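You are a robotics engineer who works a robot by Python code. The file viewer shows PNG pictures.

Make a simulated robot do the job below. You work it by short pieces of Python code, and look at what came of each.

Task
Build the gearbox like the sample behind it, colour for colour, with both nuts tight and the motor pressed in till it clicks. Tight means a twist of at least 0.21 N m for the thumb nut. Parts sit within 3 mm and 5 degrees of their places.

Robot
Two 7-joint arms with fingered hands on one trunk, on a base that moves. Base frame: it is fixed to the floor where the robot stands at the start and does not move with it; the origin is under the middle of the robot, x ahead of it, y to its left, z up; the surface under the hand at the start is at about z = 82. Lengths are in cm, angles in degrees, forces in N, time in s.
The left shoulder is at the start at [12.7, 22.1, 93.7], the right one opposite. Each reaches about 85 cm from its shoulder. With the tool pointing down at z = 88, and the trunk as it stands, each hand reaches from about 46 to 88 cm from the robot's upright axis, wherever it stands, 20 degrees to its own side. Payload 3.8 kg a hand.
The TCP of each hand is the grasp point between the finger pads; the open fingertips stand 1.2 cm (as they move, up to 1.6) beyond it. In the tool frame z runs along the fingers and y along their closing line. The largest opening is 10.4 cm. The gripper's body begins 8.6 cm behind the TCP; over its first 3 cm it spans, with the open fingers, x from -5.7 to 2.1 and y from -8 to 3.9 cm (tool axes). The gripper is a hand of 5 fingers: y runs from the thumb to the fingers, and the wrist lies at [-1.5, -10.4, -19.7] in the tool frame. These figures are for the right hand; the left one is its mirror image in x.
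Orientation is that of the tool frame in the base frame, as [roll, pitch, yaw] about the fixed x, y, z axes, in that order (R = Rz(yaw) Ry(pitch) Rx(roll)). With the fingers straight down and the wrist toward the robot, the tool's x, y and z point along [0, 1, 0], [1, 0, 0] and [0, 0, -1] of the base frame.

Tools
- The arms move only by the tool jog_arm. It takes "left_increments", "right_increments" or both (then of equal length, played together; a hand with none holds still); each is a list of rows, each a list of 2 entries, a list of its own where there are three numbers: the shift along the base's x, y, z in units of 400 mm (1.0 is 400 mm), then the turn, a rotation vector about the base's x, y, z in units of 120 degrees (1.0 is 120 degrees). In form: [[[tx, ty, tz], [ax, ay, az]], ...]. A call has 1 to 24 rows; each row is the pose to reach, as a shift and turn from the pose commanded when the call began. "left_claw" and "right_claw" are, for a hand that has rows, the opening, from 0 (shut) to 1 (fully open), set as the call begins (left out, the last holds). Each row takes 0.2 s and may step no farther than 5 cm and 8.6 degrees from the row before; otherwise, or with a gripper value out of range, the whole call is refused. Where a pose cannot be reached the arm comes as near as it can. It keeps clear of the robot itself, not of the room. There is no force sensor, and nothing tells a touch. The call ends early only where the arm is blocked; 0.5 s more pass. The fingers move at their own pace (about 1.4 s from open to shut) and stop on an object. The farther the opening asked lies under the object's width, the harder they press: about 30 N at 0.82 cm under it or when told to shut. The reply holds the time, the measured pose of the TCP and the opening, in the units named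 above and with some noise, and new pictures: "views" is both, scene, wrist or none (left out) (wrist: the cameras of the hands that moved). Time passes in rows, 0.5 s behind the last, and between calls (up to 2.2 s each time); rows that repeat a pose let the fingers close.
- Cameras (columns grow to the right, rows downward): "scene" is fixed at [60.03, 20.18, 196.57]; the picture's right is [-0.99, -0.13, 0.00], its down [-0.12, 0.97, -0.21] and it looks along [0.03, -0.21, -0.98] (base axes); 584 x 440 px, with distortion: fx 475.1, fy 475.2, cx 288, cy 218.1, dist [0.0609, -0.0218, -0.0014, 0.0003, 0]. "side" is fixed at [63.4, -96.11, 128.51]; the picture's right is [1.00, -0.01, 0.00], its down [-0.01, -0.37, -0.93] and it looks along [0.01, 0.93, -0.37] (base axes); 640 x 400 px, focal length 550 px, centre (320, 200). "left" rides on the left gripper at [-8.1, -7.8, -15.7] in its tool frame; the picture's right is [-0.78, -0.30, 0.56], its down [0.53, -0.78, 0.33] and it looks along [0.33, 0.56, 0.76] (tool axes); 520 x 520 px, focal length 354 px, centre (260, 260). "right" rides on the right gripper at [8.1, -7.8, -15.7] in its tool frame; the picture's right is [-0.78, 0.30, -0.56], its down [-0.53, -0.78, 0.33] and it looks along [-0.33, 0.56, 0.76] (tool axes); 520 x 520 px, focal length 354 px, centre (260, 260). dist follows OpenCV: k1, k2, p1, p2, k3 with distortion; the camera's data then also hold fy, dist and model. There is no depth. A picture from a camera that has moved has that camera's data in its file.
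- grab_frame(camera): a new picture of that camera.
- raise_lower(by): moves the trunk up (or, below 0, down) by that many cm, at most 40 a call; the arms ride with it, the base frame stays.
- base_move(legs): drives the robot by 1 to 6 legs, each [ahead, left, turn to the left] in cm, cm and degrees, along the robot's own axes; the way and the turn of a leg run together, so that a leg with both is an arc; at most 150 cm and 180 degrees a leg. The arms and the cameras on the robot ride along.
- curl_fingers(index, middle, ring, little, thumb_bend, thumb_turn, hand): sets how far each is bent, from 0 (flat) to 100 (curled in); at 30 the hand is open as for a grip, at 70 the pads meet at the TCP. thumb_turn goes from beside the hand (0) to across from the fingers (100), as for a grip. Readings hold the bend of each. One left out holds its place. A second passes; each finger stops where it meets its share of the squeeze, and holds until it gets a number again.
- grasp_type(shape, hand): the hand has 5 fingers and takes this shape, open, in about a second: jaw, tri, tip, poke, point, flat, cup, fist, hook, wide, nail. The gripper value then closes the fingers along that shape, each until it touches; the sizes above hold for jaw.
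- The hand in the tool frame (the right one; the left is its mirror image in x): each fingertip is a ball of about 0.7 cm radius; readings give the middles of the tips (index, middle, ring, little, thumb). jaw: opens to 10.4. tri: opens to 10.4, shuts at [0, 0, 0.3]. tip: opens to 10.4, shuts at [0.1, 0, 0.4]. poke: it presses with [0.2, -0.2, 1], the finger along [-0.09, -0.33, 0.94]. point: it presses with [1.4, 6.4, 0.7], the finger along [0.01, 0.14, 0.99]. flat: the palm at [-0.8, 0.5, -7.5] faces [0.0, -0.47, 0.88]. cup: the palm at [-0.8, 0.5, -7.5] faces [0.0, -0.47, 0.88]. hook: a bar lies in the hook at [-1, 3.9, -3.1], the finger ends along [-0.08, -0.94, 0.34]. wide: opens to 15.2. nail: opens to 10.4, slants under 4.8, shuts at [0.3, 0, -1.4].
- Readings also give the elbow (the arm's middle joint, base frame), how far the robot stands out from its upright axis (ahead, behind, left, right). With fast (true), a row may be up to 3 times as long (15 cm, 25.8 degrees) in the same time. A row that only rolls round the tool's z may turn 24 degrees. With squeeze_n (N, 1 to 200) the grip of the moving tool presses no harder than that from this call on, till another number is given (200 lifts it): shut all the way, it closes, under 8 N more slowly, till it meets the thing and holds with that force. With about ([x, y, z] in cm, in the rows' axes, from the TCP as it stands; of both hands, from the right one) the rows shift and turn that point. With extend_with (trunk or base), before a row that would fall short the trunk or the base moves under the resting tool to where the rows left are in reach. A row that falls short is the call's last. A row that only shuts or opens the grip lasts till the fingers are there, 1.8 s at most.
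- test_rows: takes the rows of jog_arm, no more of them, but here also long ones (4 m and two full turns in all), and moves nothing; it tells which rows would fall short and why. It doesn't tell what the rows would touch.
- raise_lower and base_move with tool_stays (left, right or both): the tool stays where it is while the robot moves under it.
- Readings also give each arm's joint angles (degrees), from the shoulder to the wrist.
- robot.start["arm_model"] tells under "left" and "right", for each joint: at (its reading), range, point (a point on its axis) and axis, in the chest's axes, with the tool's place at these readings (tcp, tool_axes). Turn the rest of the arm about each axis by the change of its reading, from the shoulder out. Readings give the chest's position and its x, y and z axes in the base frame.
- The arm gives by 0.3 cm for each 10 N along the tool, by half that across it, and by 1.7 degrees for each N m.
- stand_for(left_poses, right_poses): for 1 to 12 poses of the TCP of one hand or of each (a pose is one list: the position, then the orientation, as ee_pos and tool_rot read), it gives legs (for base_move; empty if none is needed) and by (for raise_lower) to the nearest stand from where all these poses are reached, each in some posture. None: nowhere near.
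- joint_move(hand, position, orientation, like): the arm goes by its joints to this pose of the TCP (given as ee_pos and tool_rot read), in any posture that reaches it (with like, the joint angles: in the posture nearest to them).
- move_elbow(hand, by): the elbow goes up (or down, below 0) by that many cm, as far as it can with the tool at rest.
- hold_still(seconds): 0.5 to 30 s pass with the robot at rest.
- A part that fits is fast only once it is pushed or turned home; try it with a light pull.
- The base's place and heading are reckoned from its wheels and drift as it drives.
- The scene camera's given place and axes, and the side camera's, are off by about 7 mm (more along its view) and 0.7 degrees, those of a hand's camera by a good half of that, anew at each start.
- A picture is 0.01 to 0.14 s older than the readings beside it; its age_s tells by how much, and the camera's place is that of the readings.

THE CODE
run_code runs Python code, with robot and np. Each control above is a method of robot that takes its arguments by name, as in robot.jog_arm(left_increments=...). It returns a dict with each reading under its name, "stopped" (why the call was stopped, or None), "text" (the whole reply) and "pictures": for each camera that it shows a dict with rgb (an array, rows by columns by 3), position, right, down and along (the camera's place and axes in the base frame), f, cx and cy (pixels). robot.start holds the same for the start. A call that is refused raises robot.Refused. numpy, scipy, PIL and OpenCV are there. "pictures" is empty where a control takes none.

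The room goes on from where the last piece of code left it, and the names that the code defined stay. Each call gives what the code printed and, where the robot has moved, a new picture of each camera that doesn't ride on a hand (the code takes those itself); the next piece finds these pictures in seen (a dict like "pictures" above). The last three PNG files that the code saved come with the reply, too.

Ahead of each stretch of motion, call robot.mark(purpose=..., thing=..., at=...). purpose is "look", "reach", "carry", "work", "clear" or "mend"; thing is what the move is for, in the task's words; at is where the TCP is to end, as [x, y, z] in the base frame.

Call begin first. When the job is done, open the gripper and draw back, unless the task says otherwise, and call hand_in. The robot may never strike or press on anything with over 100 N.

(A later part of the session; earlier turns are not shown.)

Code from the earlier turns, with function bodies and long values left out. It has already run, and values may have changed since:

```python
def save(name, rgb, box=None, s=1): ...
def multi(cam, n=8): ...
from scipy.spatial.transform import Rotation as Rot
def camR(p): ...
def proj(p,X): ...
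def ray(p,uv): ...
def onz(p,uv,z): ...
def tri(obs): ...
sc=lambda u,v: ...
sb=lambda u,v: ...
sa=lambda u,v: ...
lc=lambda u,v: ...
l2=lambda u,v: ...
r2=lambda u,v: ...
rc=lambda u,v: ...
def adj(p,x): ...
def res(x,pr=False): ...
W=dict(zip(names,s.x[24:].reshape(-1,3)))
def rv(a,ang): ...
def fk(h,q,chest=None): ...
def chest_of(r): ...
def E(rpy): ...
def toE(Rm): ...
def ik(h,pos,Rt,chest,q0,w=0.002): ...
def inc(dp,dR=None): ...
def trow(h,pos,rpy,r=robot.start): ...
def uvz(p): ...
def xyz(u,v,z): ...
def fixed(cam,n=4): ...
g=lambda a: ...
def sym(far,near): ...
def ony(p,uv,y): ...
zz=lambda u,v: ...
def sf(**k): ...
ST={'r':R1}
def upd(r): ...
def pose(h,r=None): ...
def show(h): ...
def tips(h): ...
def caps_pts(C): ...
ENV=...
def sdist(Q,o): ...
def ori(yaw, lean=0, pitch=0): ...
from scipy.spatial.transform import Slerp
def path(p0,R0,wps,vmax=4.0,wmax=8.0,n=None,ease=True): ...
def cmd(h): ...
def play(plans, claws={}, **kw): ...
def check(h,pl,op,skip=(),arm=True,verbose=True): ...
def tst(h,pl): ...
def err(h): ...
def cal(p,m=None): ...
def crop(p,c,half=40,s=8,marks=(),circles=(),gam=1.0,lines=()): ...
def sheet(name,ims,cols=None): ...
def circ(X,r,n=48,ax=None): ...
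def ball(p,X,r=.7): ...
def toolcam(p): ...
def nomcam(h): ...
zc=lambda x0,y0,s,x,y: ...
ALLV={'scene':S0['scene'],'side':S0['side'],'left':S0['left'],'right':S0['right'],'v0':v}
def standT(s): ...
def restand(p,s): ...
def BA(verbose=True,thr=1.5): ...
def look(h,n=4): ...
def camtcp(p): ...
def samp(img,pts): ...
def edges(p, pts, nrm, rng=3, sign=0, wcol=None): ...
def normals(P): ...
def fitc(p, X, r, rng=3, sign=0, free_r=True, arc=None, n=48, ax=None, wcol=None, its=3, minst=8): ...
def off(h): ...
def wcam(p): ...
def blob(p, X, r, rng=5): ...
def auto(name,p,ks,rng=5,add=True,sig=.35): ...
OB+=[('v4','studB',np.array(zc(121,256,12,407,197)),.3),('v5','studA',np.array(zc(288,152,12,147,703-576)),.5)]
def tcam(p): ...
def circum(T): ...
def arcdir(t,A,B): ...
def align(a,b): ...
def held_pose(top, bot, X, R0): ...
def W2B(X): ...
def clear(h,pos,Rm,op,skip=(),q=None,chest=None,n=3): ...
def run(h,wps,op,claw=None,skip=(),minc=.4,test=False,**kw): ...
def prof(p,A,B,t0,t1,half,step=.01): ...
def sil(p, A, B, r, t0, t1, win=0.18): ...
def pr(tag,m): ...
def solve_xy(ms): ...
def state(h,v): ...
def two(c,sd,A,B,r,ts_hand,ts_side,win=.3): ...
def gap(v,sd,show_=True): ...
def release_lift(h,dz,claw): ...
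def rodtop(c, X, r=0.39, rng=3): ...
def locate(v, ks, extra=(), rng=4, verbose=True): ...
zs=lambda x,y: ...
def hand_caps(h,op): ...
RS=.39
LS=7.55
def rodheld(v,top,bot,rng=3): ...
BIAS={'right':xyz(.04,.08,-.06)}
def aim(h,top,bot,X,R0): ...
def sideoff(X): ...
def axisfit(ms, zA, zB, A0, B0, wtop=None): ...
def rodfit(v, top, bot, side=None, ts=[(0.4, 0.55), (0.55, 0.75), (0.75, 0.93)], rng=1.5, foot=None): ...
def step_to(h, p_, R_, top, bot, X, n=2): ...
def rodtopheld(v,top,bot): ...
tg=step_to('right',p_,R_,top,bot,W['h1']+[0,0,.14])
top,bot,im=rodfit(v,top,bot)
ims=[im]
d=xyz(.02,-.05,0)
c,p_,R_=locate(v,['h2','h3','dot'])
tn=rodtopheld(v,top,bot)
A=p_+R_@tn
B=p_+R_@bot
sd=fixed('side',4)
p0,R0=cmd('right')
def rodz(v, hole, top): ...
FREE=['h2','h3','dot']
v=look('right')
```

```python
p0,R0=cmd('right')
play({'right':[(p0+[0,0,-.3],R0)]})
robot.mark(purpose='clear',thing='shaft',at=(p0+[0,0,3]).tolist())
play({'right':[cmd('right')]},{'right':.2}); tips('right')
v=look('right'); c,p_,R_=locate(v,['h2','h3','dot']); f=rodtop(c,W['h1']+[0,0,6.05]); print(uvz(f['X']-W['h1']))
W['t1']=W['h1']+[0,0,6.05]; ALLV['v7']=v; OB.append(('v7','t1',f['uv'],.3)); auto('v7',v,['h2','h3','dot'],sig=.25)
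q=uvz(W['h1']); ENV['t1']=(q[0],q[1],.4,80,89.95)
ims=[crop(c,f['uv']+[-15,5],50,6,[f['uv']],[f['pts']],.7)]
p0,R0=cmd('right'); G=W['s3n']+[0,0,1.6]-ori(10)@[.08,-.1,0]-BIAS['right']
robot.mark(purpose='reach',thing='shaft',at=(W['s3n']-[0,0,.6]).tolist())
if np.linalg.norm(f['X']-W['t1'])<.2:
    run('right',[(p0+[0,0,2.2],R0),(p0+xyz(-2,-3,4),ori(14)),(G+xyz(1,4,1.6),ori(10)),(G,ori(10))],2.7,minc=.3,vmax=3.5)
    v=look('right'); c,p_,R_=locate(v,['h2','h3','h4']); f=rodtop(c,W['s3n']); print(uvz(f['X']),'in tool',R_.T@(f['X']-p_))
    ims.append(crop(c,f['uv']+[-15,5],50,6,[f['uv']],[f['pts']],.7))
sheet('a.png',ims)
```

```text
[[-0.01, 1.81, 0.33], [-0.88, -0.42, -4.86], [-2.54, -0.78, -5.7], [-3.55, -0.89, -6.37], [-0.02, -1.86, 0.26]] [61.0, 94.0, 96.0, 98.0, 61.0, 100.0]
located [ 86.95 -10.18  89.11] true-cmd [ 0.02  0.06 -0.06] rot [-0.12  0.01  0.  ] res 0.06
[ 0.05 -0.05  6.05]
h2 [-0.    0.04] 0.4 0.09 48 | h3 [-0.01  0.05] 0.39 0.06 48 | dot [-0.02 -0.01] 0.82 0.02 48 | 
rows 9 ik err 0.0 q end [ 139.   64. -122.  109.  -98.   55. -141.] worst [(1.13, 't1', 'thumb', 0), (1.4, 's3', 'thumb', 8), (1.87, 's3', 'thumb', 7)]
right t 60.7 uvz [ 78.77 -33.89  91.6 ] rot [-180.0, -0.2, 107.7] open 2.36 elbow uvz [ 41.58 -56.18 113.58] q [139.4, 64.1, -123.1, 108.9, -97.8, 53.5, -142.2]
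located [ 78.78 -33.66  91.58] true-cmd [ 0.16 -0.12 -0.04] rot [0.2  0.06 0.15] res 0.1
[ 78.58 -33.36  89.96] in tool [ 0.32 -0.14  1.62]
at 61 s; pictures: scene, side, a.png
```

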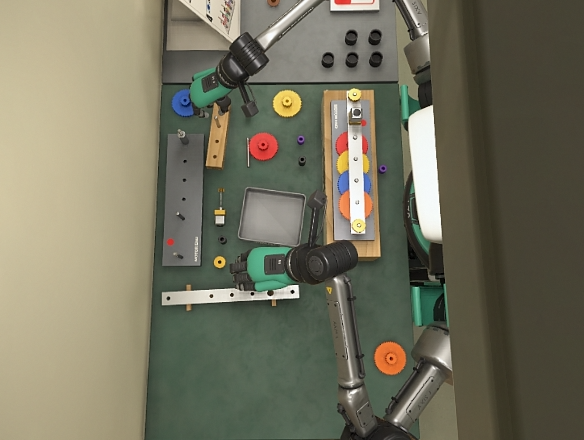

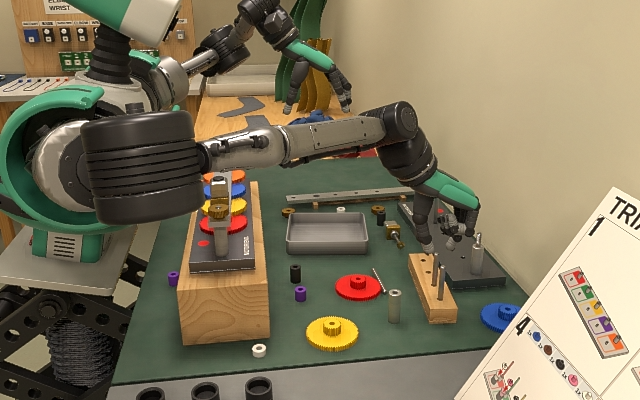

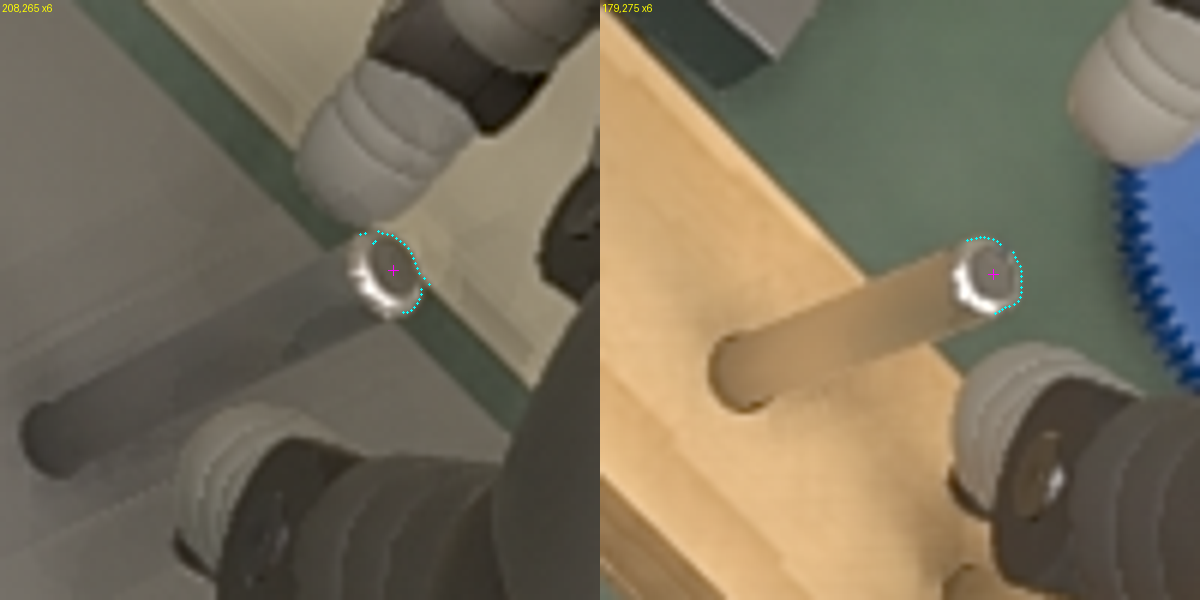

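```python
TOP0=np.array([.08,-.02,-.65]); BOT0=TOP0+np.array([0,-.085,.9964])*LS
BIAS['right']=xyz(.04,.09,-.05)
def grab_rod(X,yaw,feats):
    p,Rm=aim('right',TOP0,BOT0,X-[0,0,LS],ori(yaw))
    play({'right':path(*cmd('right'),[(p+[0,0,1.1],Rm),(p,Rm)],vmax=1.0)})
    for it in range(3):
        v=look('right'); c,p_,R_=locate(v,feats); f=rodtop(c,X); e=R_.T@(f['X']-p_)-TOP0; print('off',e)
        if abs(e[0])<.09 and abs(e[1])<.15: break
        if it==2: return None
        p0,R0=cmd('right'); play({'right':[(p0+R_@[e[0],e[1],0],R0)]})
    play({'right':[cmd('right')]},{'right':0.0},squeeze_n=15); tips('right')
    v=look('right'); c,p_,R_=locate(v,feats); f=rodtop(c,f['X']); top=R_.T@(f['X']-p_); print('top in tool',top)
    sheet('a.png',[crop(c,f['uv']+[-15,5],50,6,[f['uv']],[f['pts']],.7)])
    return top
W['s3n']=f['X']; top=grab_rod(W['s3n'],10,['h2','h3','h4'])
```

```text
located [ 78.73 -33.55  89.34] true-cmd [ 0.1  -0.03 -0.03] rot [-0.08  0.04  0.12] res 0.05
off [ 0.09 -0.02  0.02]
located [ 78.72 -33.55  89.37] true-cmd [ 0.12 -0.11  0.01] rot [-0.06  0.01  0.12] res 0.06
off [ 0.09 -0.02  0.05]
[[0.18, 0.22, 0.2], [-0.89, -0.38, -5.22], [-2.52, -0.7, -5.99], [-3.59, -0.72, -6.72], [-0.17, -0.42, 0.09]] [72.0, 96.0, 98.0, 100.0, 68.0, 100.0]
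located [ 78.63 -33.45  89.44] true-cmd [ 0.03 -0.02  0.07] rot [-0.14 -0.02  0.04] res 0.08
top in tool [ 0.16 -0.22 -0.54]
at 64 s; pictures: scene, side, a.png
```

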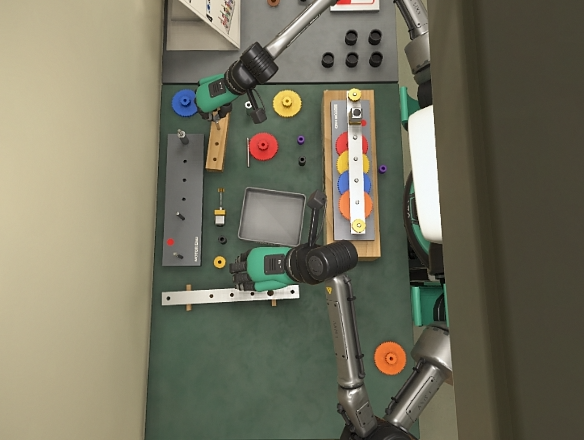

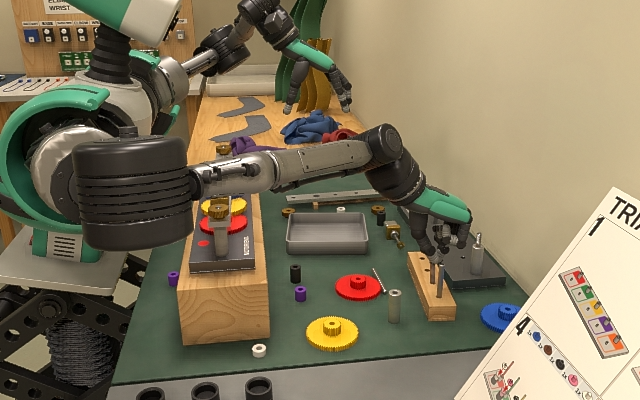

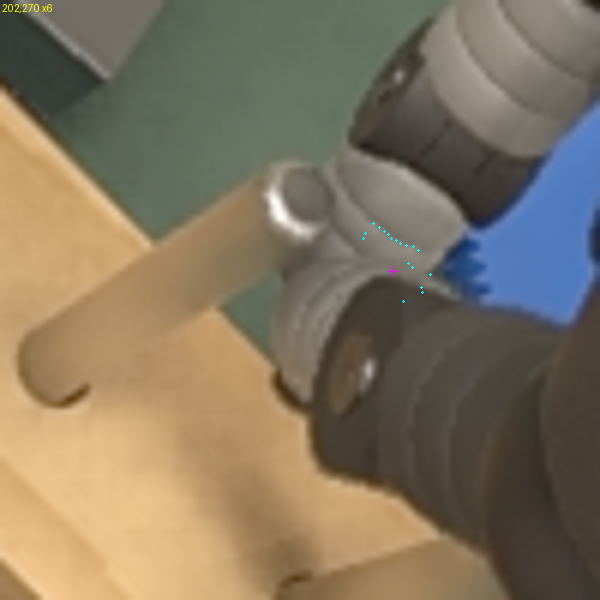

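```python
robot.mark(purpose='mend',thing='shaft',at=cmd('right')[0].tolist())
play({'right':[cmd('right')]},{'right':0.17}); tips('right')
v=look('right'); c,p_,R_=locate(v,['h2','h3','h4']); sd=fixed('side',6)
X=onz(c,zc(202,270,6,303,195),89.96); f=rodtop(c,X,rng=4); print(uvz(f['X']),f['rms'],'in tool',R_.T@(f['X']-p_))
t=tcam(v)
sheet('a.png',[crop(t,(255,320),50,7,[f['uv']],[f['pts']]+[ball(t,v['tips'][j]) for j in [0,4]],.7),crop(sd,proj(sd,f['X'])[0]+[0,10],35,10,[proj(sd,f['X'])[0]],[],.8)])
```

```text
[[-0.03, 1.57, 0.45], [-0.85, -0.43, -4.69], [-2.49, -0.75, -5.61], [-3.57, -0.78, -6.17], [-0.02, -1.72, 0.26]] [62.0, 93.0, 95.0, 96.0, 63.0, 100.0]
located [ 78.64 -33.44  89.43] true-cmd [ 0.05 -0.01  0.07] rot [-0.12 -0.01  0.02] res 0.09
[ 78.2  -32.24  89.96] 0.3676140353500893 in tool [ 1.26 -0.18 -0.55]
at 65 s; pictures: scene, side, a.png
```

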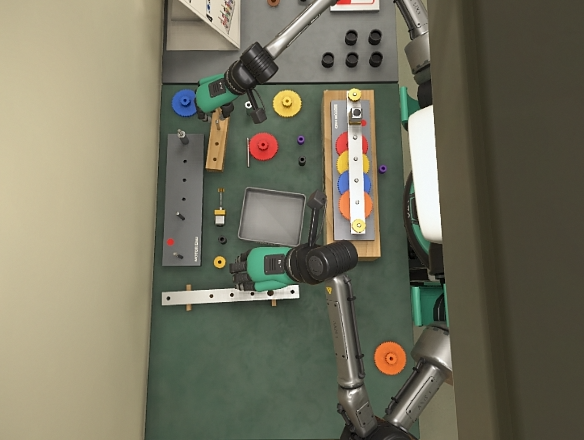

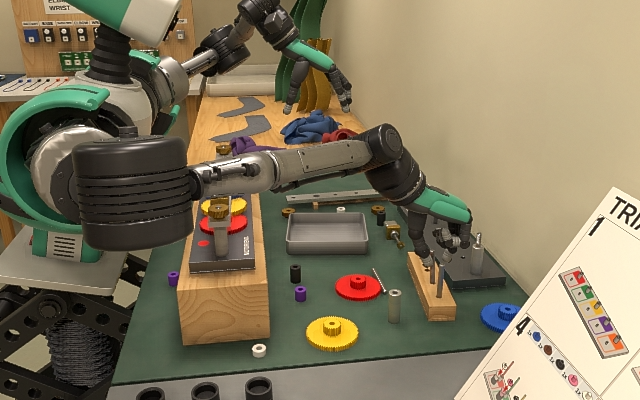

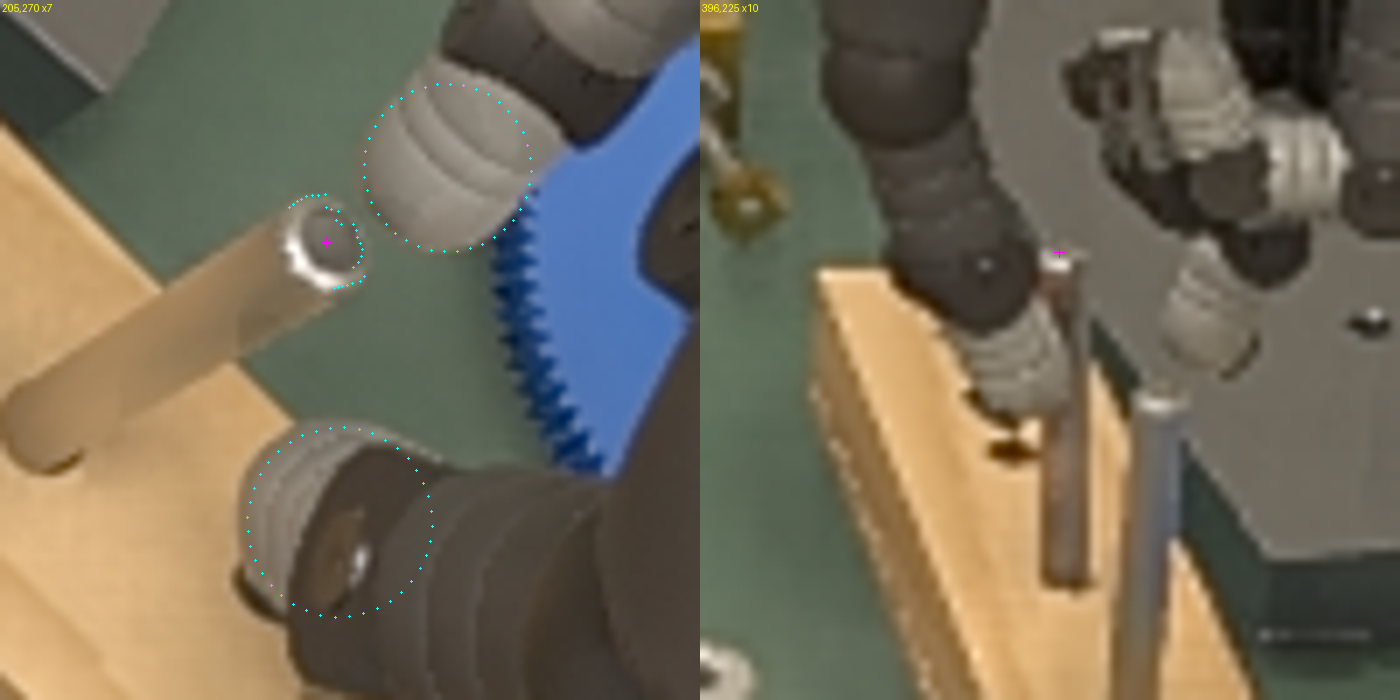

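```python
A=f['X']; B=onz(c,zc(205,270,7,48,425),84.5); print(uvz(A),uvz(B))
ms=[(sil(c,A,B,RS,a,b,.2),1) for a,b in [(.1,.3),(.3,.6),(.6,.9)]]+[(sil(sd,A,B,RS,a,b,.3),.5) for a,b in [(.55,.75),(.75,.95)]]
for m,w in ms: pr('',m)
print('tri top',uvz(tri([(c,f['uv']),(sd,zc(396,225,10,359,254))])[0]),'base',uvz(tri([(c,zc(205,270,7,48,425)),(sd,zc(396,225,10,367,583))])[0]))
scn=fixed('scene')
sheet('a.png',[crop(c,(250,340),(110,110),3,[],[],.7),crop(sd,(432,280),45,8,[],[],.8)])
```

```text
[ 78.2  -32.24  89.96] [ 78.58 -32.73  84.5 ]
 d -0.025 r 0.384 n [-0.39 -0.92] st [33. 13.]
 d -0.015 r 0.393 n [-0.39 -0.92] st [35. 32.]
 d -0.036 r 0.383 n [-0.39 -0.92] st [42. 15.]
 d -0.007 r 0.378 n [ 0.95 -0.31] st [108. 104.]
 d -0.032 r 0.377 n [ 0.95 -0.31] st [119. 130.]
tri top [ 78.2  -32.25  89.94] base [ 78.59 -32.75  84.4 ]
at 65 s; pictures: a.png
```

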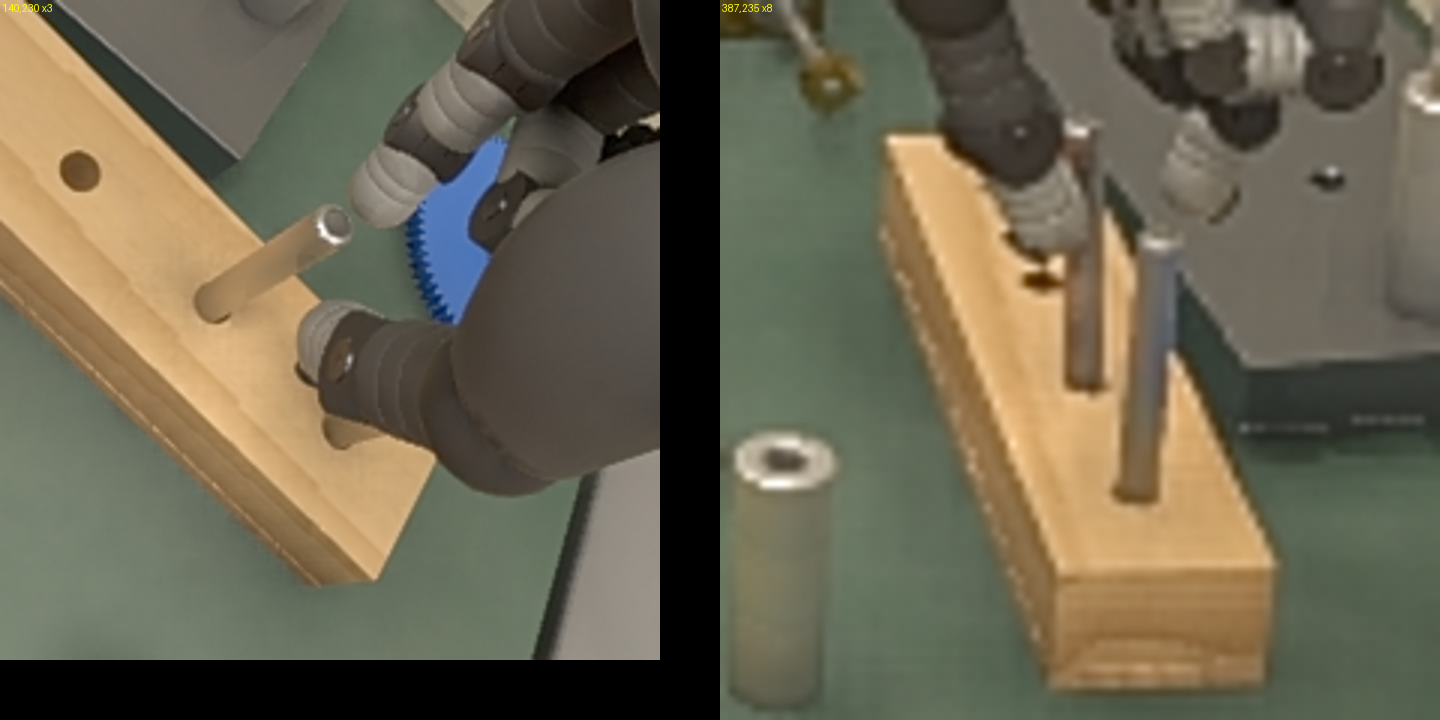

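```python
TOP0=np.array([0.0,0.0,-.65]); AX0=np.array([0,-.07,.9975]); BOT0=TOP0+AX0*LS
def rod_pose(A,ax,R0):
    Rm=align(R0@AX0,ax)@R0; return A-Rm@TOP0,Rm
def centre_rod(A,ax,feats,tolx=.06):
    for it in range(4):
        v=look('right'); c,p_,R_=locate(v,feats)
        f=fitc(c,A+ax*.1,RS,rng=2,free_r=False,arc=(arcdir(c,A+ax*3,A),105),minst=3,ax=ax); A=f['X']-ax*.1
        m=sil(c,A,A+ax*5,RS,.05,.35,.15); A=A+m['n']*m['d']*.6
        e=R_.T@(A+ax*.97-p_)-(TOP0+AX0*.97); print('off',e,'sil',round(m['d'],3),round(m['r'],3))
        if abs(e[0])<tolx and abs(e[1])<.15: return v,A,True
        if it==3: return v,A,False
        p0,R0=cmd('right'); k=1.0 if abs(e[0])>.15 else 1.25; play({'right':[(p0+R_@[k*e[0],e[1],0],R0)]})
ax=(B-A)/np.linalg.norm(B-A)
p1,R1_=rod_pose(A,ax,R_); p0,R0=cmd('right')
play({'right':path(p0,R0,[(p0+p1-p_,R1_@R_.T@R0)],n=3)})
v,A,ok=centre_rod(A,ax,['h2','h3','h4']); ims=[crop(tcam(v),(255,320),50,6,[proj(tcam(v),TOP0)[0]],[],.7)]
if ok:
    robot.mark(purpose='reach',thing='shaft',at=cmd('right')[0].tolist())
    play({'right':[cmd('right')]},{'right':0.0},squeeze_n=7); tips('right'); show('right')
    v=look('right'); ims.append(crop(tcam(v),(255,320),50,6,[proj(tcam(v),TOP0)[0]],[],.7))
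sheet('a.png',ims)
```

```text
located [ 78.36 -32.29  89.2 ] true-cmd [ 0.12 -0.01 -0.04] rot [-0.03 -0.01  0.24] res 0.07
off [-0.07 -0.01 -0.11] sil 0.001 0.41
located [ 78.34 -32.29  89.2 ] true-cmd [ 0.09  0.07 -0.05] rot [-0.02  0.    0.25] res 0.08
off [-0.06 -0.   -0.11] sil -0.001 0.411
located [ 78.35 -32.37  89.27] true-cmd [0.09 0.08 0.01] rot [-0.07  0.08  0.07] res 0.05
off [ 0.05 -0.01 -0.05] sil 0.0 0.409
[[0.07, 0.81, 0.4], [-0.91, -0.32, -5.13], [-2.33, -0.71, -5.85], [-3.47, -0.73, -6.45], [0.0, -1.01, 0.21]] [67.0, 95.0, 98.0, 99.0, 67.0, 100.0]
right t 67.4 uvz [ 78.24 -32.36  89.21] rot [173.0, 5.6, 107.4] open 0.33 elbow uvz [ 41.86 -56.63 112.09] q [134.7, 66.0, -121.9, 117.7, -118.1, 52.7, -129.0]
at 67 s; pictures: scene, side, a.png
```

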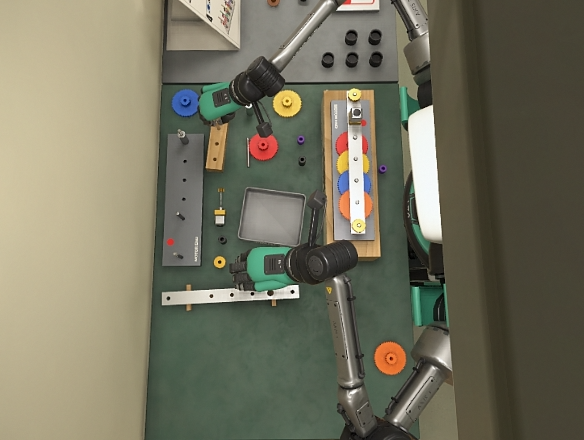

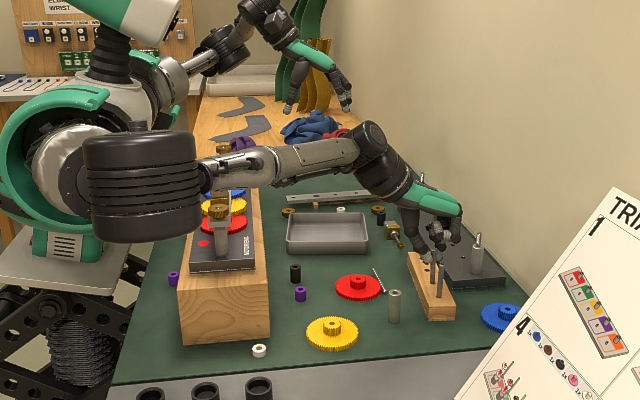

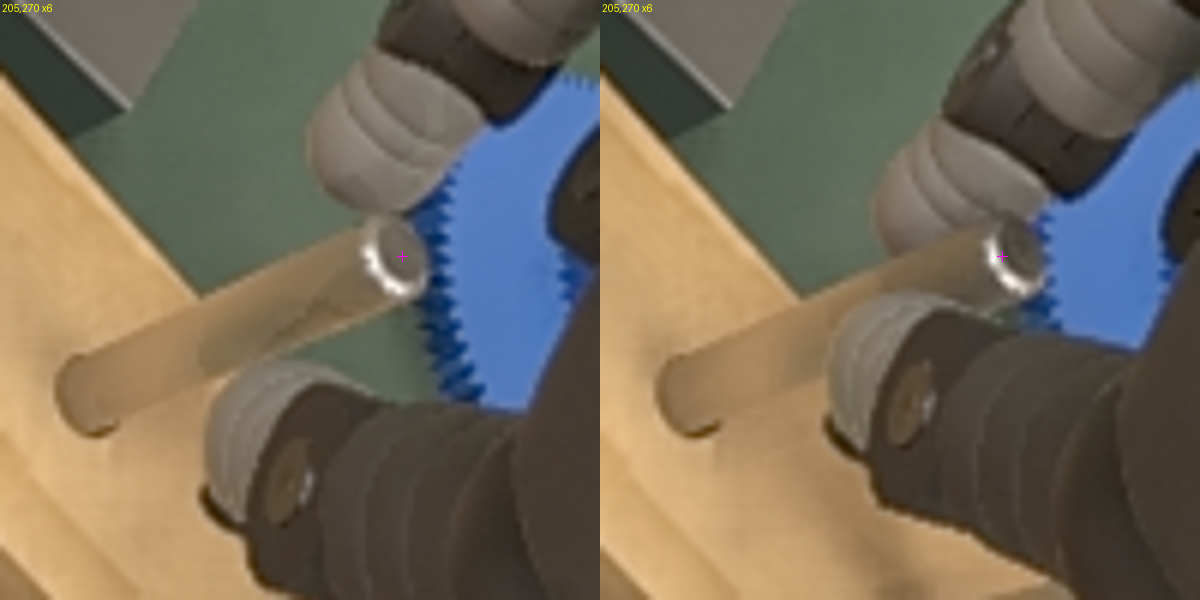

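```python
robot.mark(purpose='carry',thing='shaft',at=(W['h2']+[0,0,5.4]).tolist())
top0=rodtopheld(v,TOP0+[-.12,.08,-.05],BOT0); print(top0)
p0,R0=cmd('right')
play({'right':path(p0,R0,[(p0-ax*1.2,R0)],n=2)})
v=look('right'); top=rodtopheld(v,top0,BOT0); print(top); tips('right')
if np.linalg.norm(top-top0)<.1:
    play({'right':path(*cmd('right'),[(p0-ax*2.3,R0),(p0-ax*2.3+[0,0,1.2],R0)],n=3)}); ENV.pop('s3')
    v=look('right'); top=rodtopheld(v,top,BOT0); print(top); tips('right')
t=tcam(v); sheet('a.png',[crop(t,(235,328),50,7,[proj(t,top)[0],proj(t,top+AX0*LS)[0]],[],.7)])
```

```text
[-0.14  0.12 -0.7 ]
[-0.1   0.08 -0.7 ]
[[0.22, 0.63, 0.38], [-0.8, -0.28, -5.82], [-2.48, -0.6, -6.47], [-3.63, -0.7, -7.05], [-0.01, -1.06, 0.24]] [69.0, 100.0, 100.0, 100.0, 67.0, 100.0]
[-0.11  0.03 -0.7 ]
[[0.22, 0.63, 0.38], [-0.76, -0.19, -5.92], [-2.46, -0.44, -6.58], [-3.69, -0.64, -7.09], [0.17, -1.06, 0.3]] [69.0, 100.0, 100.0, 100.0, 67.0, 100.0]
at 69 s; pictures: scene, side, a.png
```

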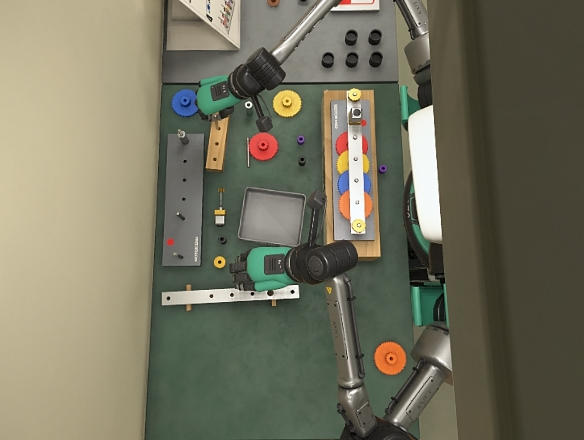

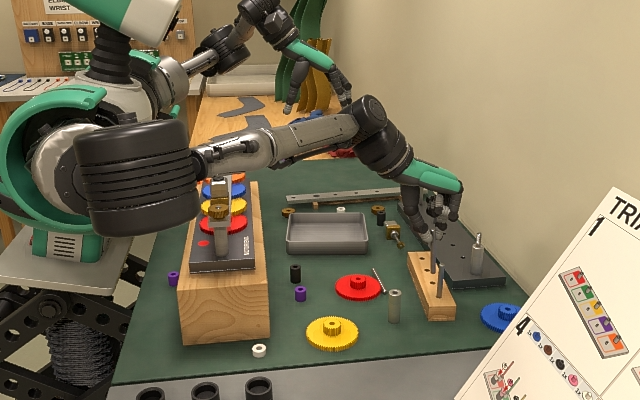

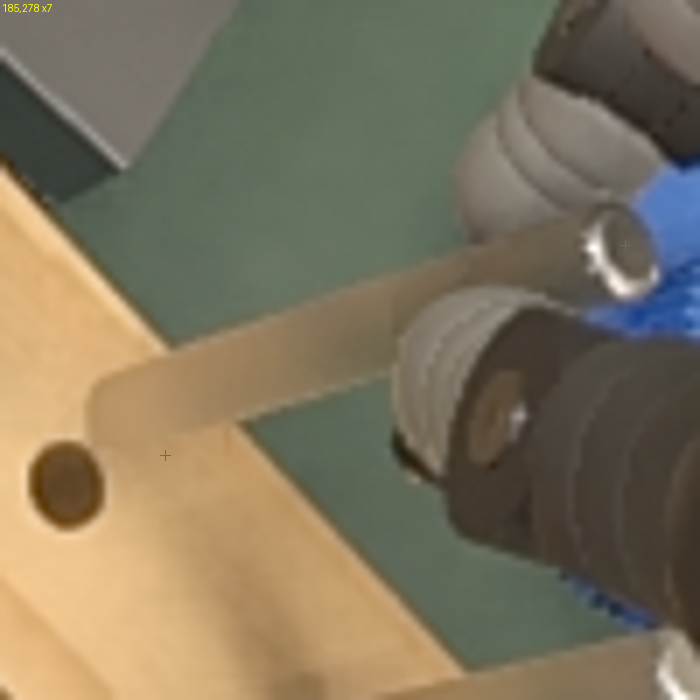

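```python
top,bot,im=rodfit(v,top,top+AX0*LS,foot=zc(185,278,7,124,414))
tg=aim('right',top,bot,W['h2']+[0,0,.7],ori(12)); p0,R0=cmd('right')
Rmid=Slerp([0,1],Rot.from_matrix([R0,tg[1]]))(.6).as_matrix()
if run('right',[((p0+tg[0])/2+xyz(-1.8,0,.8),Rmid),(tg[0]+[0,0,.5],tg[1]),tg],.3,minc=1.2,vmax=3.2):
    FREE=['h3','h4','dot']
    v=look('right'); c,p_,R_=locate(v,FREE); sd=fixed('side',6)
    top=rodtopheld(v,top,bot)
    top,bot,im2=rodfit(v,top,bot); A=p_+R_@top; B=p_+R_@bot; print(uvz(A-W['h2']),uvz(B-W['h2']))
    for a,b in [(.3,.5),(.5,.72),(.72,.95)]: pr('side',sil(sd,A,B,RS,a,b,.25))
    sheet('a.png',[im,im2])
```

```text
top [-0.12  0.02 -0.7 ] foot [ 0.56 -0.37  6.81] tilt [ 5.17 -2.97] peaks [(np.float64(0.0), np.float64(2.11))]
rows 8 ik err 0.0 q end [ 126.   27. -113.   87. -105.   56. -126.] worst [(3.11, 'wall', 'middle', 7), (3.2, 'wall', 'middle', 6), (4.21, 'wall', 'middle', 5)]
right t 71.4 uvz [ 86.88 -14.95  91.44] rot [176.9, 5.1, 109.4] open 0.42 elbow uvz [ 54.01 -41.73 115.52] q [126.5, 26.9, -113.3, 86.9, -104.8, 55.5, -125.2]
located [ 86.87 -14.76  91.45] true-cmd [ 0.03  0.14 -0.02] rot [ 0.07 -0.22 -0.03] res 0.06
top [-0.12 -0.   -0.7 ] foot [ 0.64 -0.25  6.81] tilt [ 5.79 -1.88] peaks [(np.float64(0.0), np.float64(3.01)), (np.float64(0.06), np.float64(2.65))]
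[-0.04  0.05  8.27] [0.12 0.17 0.73]
side d -0.003 r 0.416 n [ 0.93 -0.37] st [16. 75.]
side d 0.153 r 0.383 n [ 0.93 -0.37] st [14. 22.]
side d 0.115 r 0.369 n [ 0.93 -0.37] st [15. 15.]
at 71 s; pictures: scene, side, a.png
```

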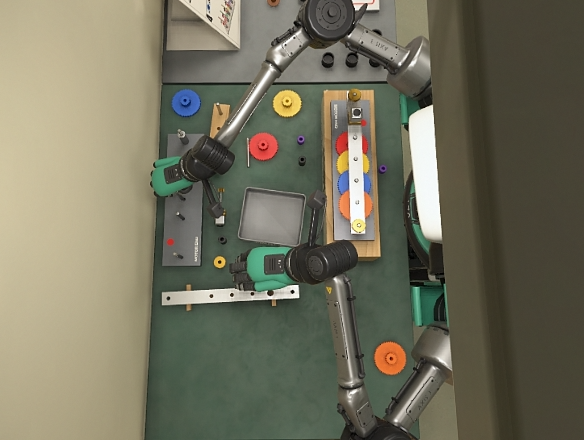

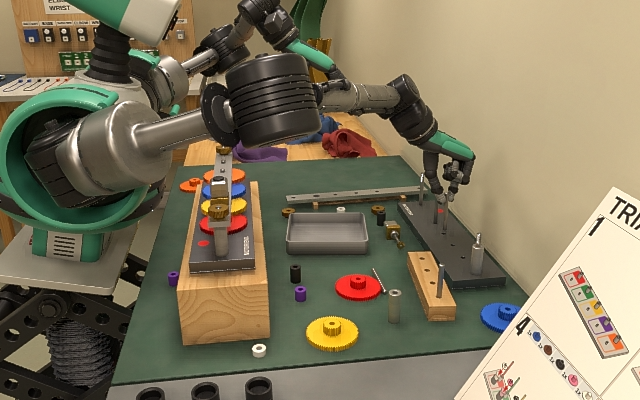

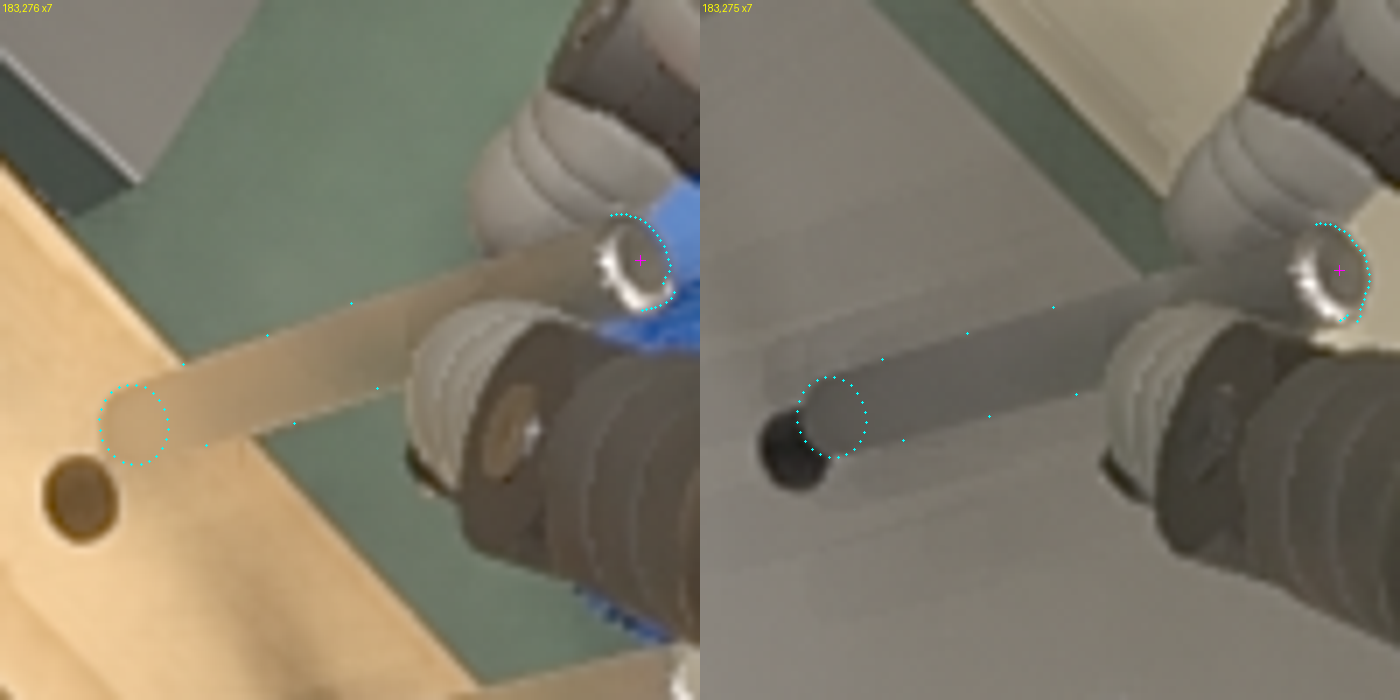

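```python
def insert_rod(hole,top,bot,p_,R_,feats):
    H=W[hole]; ims=[]
    for it in range(3):
        tg=step_to('right',p_,R_,top,bot,H+[0,0,.2]); play({'right':path(*cmd('right'),[tg],n=2)})
        v=look('right'); c,p_,R_=locate(v,feats); top,bot,im=rodfit(v,top,bot); A=p_+R_@top; B=p_+R_@bot; print(uvz(A-H),uvz(B-H)); ims=[im]
        d=(H-B)*[1,1,0]
        if np.linalg.norm(d)<.09: break
    else: sheet('a.png',ims); return top,bot,False
    p0,R0=cmd('right'); h0=(B-H)[2]
    play({'right':[(p0+d*.5+[0,0,-z],R0) for z in np.linspace(.08,h0+.3,5)]})
    v=look('right'); c,p_,R_=locate(v,feats); tn=rodtopheld(v,top,bot); print('top now',tn,'was',top); A=p_+R_@top; B=p_+R_@bot; print(uvz(A-H),uvz(B-H))
    ims.append(crop(c,proj(c,(A+B)/2)[0],50,7,[proj(c,A)[0]],[proj(c,circ(H,.4,20))],.6)); sheet('a.png',ims)
    ST['last']=(p_,R_)
    return top,bot,(p_-cmd('right')[0])[2]<.08 and np.linalg.norm(tn-top)<.1
az=np.array([-.72,.69,0]); bot=bot+az*.05
top,bot,ok=insert_rod('h2',top,bot,p_,R_,FREE); print(ok)
```

```text
located [ 86.94 -14.86  90.94] true-cmd [ 0.08  0.1  -0.  ] rot [-0.05  0.29 -0.06] res 0.09
top [-0.12 -0.   -0.7 ] foot [ 0.62 -0.23  6.81] tilt [ 5.66 -1.68] peaks [(np.float64(-0.16), np.float64(5.7)), (np.float64(0.0), np.float64(3.29))]
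[ 0.05 -0.04  7.76] [-0.02 -0.04  0.22]
located [ 86.83 -14.82  90.45] true-cmd [-0.04  0.13  0.03] rot [-0.09  0.21 -0.02] res 0.09
top now [-0.12 -0.02 -0.7 ] was [-0.12 -0.   -0.7 ]
[-0.06  0.01  7.28] [-0.12 -0.   -0.27]
True
at 74 s; pictures: scene, side, a.png
```

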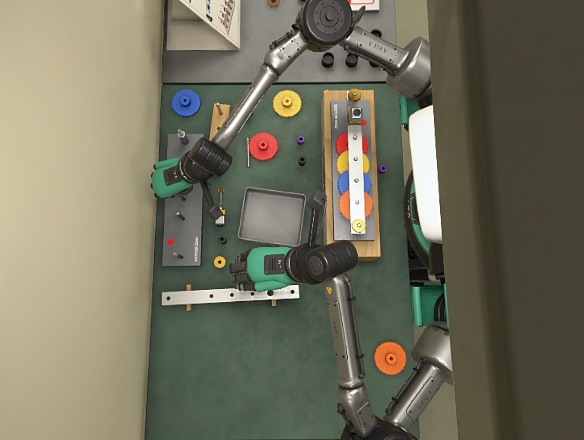

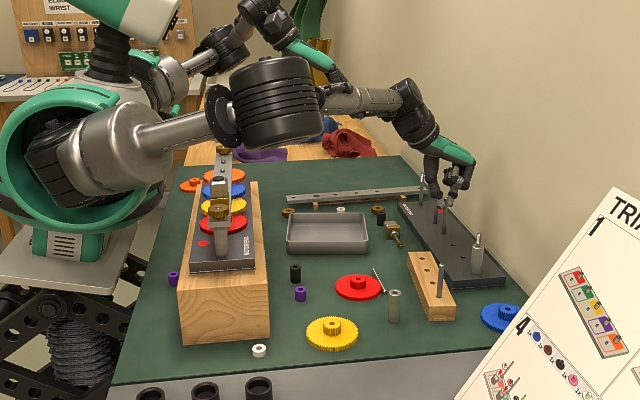

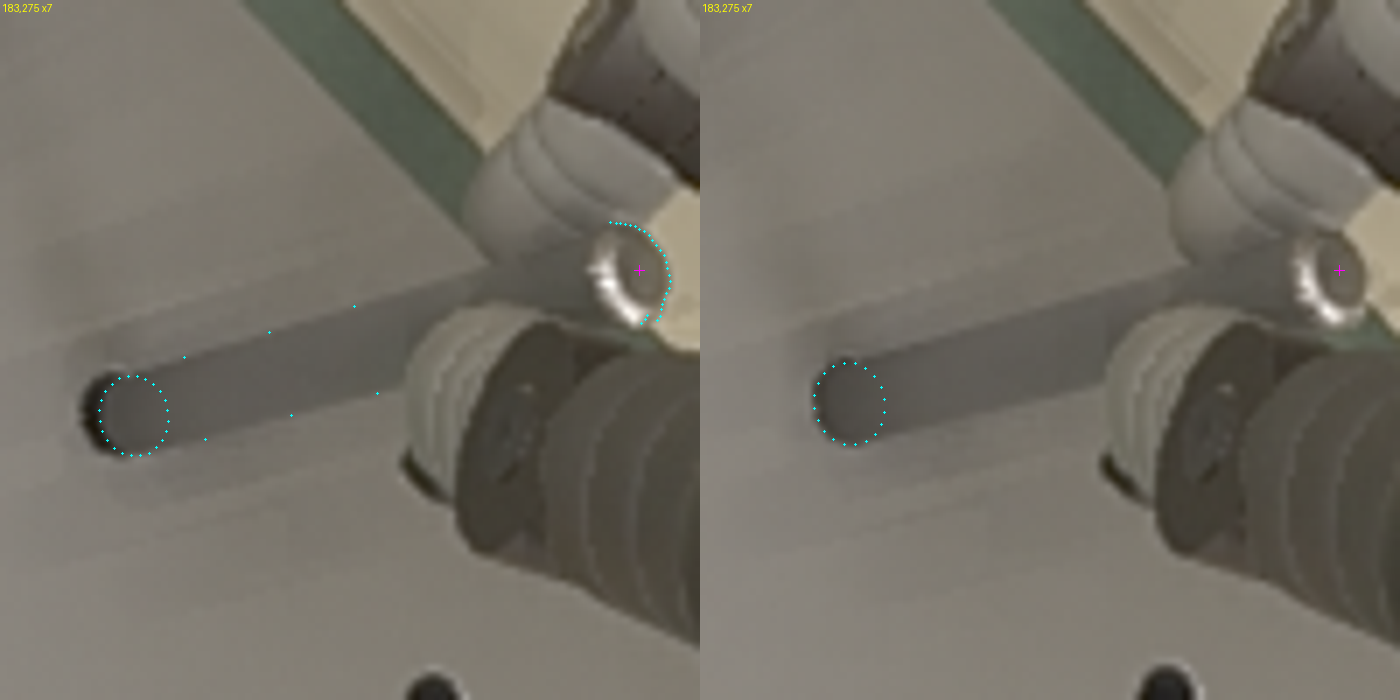

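```python
def seat_rod(hole,top,bot,feats):
    H=W[hole]; p_,R_=ST['last']; A=p_+R_@top; d=(H-A)*[1,1,0]*.7; dz=(A-H)[2]-6.0+.12
    robot.mark(purpose='work',thing='shaft',at=(H+[0,0,5.4]).tolist())
    p0,R0=cmd('right'); play({'right':[(p0+d+[0,0,-dz*k],R0) for k in [.12,.3,.52,.74,.9,1]]})
    v=look('right'); c,p_,R_=locate(v,feats); tn=rodtopheld(v,top,bot); hz=(p_+R_@tn-H)[2]; print('top over plate',hz,tn)
    if hz>6.25: return False
    robot.mark(purpose='clear',thing='shaft',at=(H+[0,0,8]).tolist())
    play({'right':[cmd('right')]},{'right':.18}); tips('right')
    v=look('right'); c,p_,R_=locate(v,feats); f=rodtop(c,H+[0,0,6.05]); print('standing',uvz(f['X']-H))
    k='t'+hole[1]; W[k]=H+[0,0,6.05]; q=uvz(H); ENV[k]=(q[0],q[1],.4,80,89.95)
    ST['im']=crop(c,f['uv']+[-15,5],50,6,[f['uv']],[f['pts']],.7)
    return np.linalg.norm(f['X']-W[k])<.25
ok=seat_rod('h2',top,bot,FREE); print(ok); ims=[ST['im']]
sd=fixed('side',4); X=onz(sd,zc(387,235,8,1160-720,238),89.96); print(uvz(X)); W['s4n']=X; q=uvz(X); ENV['s4']=(q[0],q[1],.4,80,90)
if ok:
    robot.mark(purpose='reach',thing='shaft',at=(X-[0,0,.6]).tolist())
    p0,R0=cmd('right'); G,RG=rod_pose(X,[0,0,-1],ori(10)); G=G+[0,0,2.2]-BIAS['right']
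    run('right',[(p0+[0,0,2.2],R0),(p0+xyz(-2,-3,4),ori(11)),(G+xyz(1,4,1.6),RG),(G,RG)],2.4,minc=.3,vmax=3.5)
    v=look('right'); c,p_,R_=locate(v,['h3','h4']); f=rodtop(c,X,rng=5); print(uvz(f['X']),'in tool',R_.T@(f['X']-p_))
    ims.append(crop(c,f['uv']+[-15,5],50,6,[f['uv'],proj(c,f['X']-[0,0,5.5])[0]],[f['pts']],.7))
sheet('a.png',ims)
```

```text
located [ 86.97 -14.79  89.16] true-cmd [0.06 0.16 0.13] rot [-0.06  0.08 -0.01] res 0.06
top over plate 5.996629105179963 [-0.22  0.06 -0.7 ]
[[0.12, 1.65, 0.5], [-0.82, -0.46, -4.86], [-2.45, -0.72, -5.72], [-3.67, -0.8, -6.27], [-0.01, -1.81, 0.25]] [61.0, 93.0, 96.0, 97.0, 62.0, 100.0]
skip h3 0.34 0.36 48
located [ 87.01 -14.78  89.  ] true-cmd [ 0.1   0.17 -0.03] rot [-0.12  0.19 -0.07] res 0.02
standing [ 0.08 -0.06  6.05]
True
[ 78.13 -36.86  89.96]
rows 8 ik err 0.0 q end [ 133.   73. -116.  112. -104.   53. -145.] worst [(1.09, 't2', 'thumb', 0), (1.15, 's4', 'thumb', 7), (1.76, 's4', 'thumb', 6)]
right t 78.8 uvz [ 78.14 -37.12  91.52] rot [176.3, -0.2, 107.7] open 1.78 elbow uvz [ 38.85 -58.16 110.5 ] q [132.8, 73.4, -114.7, 111.9, -102.7, 54.1, -146.2]
located [ 78.09 -36.97  91.6 ] true-cmd [-0.05 -0.03  0.04] rot [0.19 0.32 0.12] res 0.11
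[ 78.1  -36.79  89.96] in tool [ 0.16 -0.07  1.64]
at 79 s; pictures: scene, side, a.png
```

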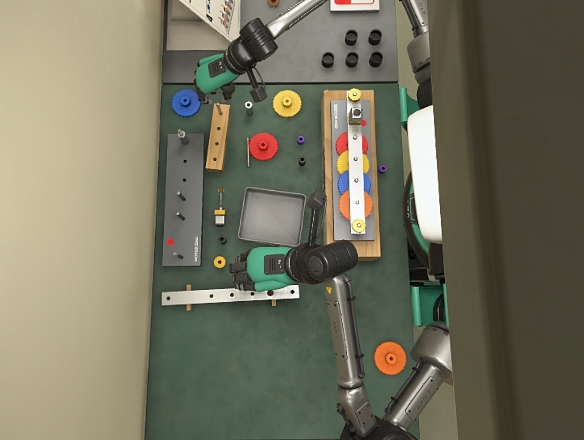

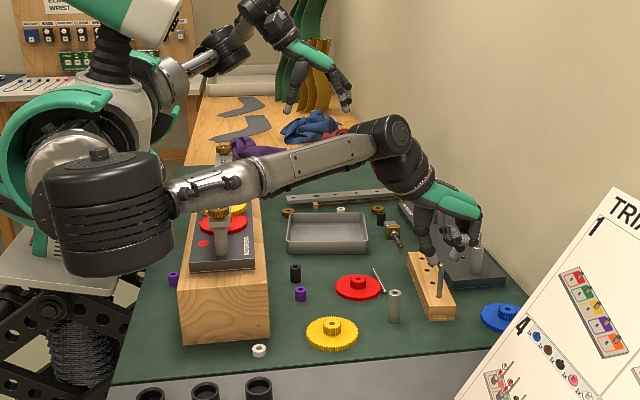

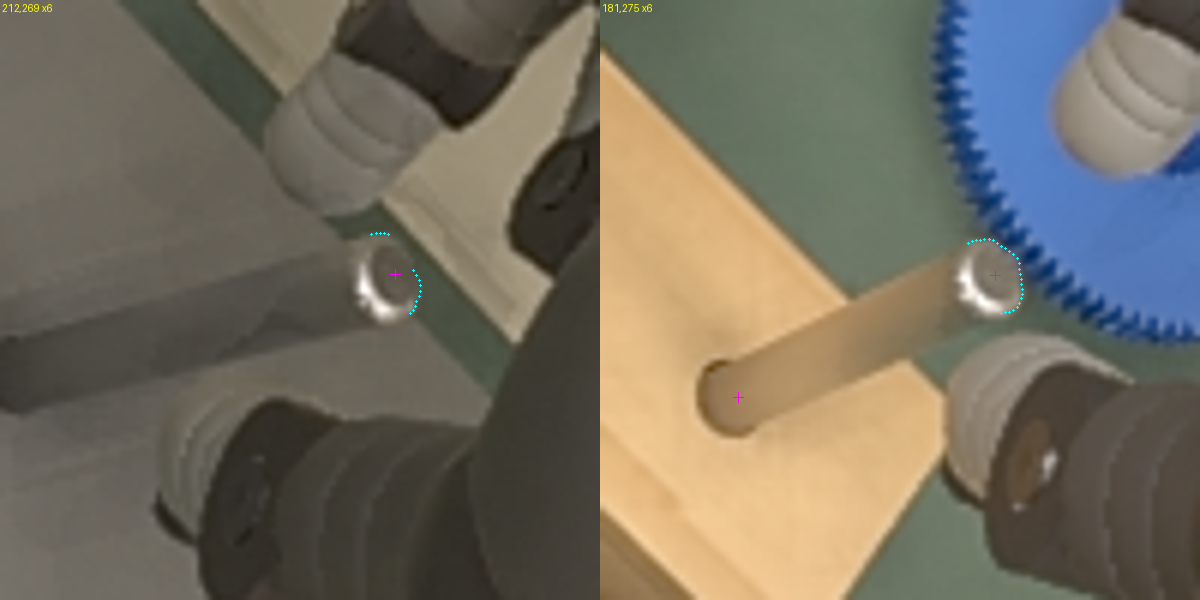

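```python
TOP0=np.array([0.05,0.0,-.65]); BOT0=TOP0+AX0*LS
A=f['X']; ax=np.array([0,0,-1.]); G,RG=rod_pose(A,ax,cmd('right')[1]); G=G-xyz(.03,.03,-.03)
play({'right':path(*cmd('right'),[(G+[0,0,1.1],RG),(G,RG)],vmax=1.0)})
v,A,ok=centre_rod(A,ax,['h3','h4'],tolx=.065); ims=[crop(tcam(v),(255,320),50,6,[proj(tcam(v),TOP0)[0]],[],.7)]
if ok:
    play({'right':[cmd('right')]},{'right':0.0},squeeze_n=7); tips('right'); show('right')
    v=look('right'); ims.append(crop(tcam(v),(255,320),50,6,[proj(tcam(v),TOP0)[0]],[],.7))
sheet('a.png',ims)
```

```text
located [ 78.07 -36.85  89.36] true-cmd [-0.05  0.02  0.01] rot [0.05 0.37 0.15] res 0.08
off [0.03 0.08 0.05] sil -0.004 0.411
[[0.08, 0.68, 0.37], [-0.79, -0.32, -5.39], [-2.48, -0.66, -6.0], [-3.62, -0.74, -6.64], [0.02, -1.12, 0.32]] [69.0, 97.0, 98.0, 99.0, 67.0, 100.0]
right t 81.3 uvz [ 78.09 -36.97  89.26] rot [176.4, -0.2, 107.7] open 0.51 elbow uvz [ 39.16 -58.07 110.22] q [130.2, 73.3, -116.2, 112.3, -105.8, 51.2, -144.3]
at 81 s; pictures: scene, side, a.png
```

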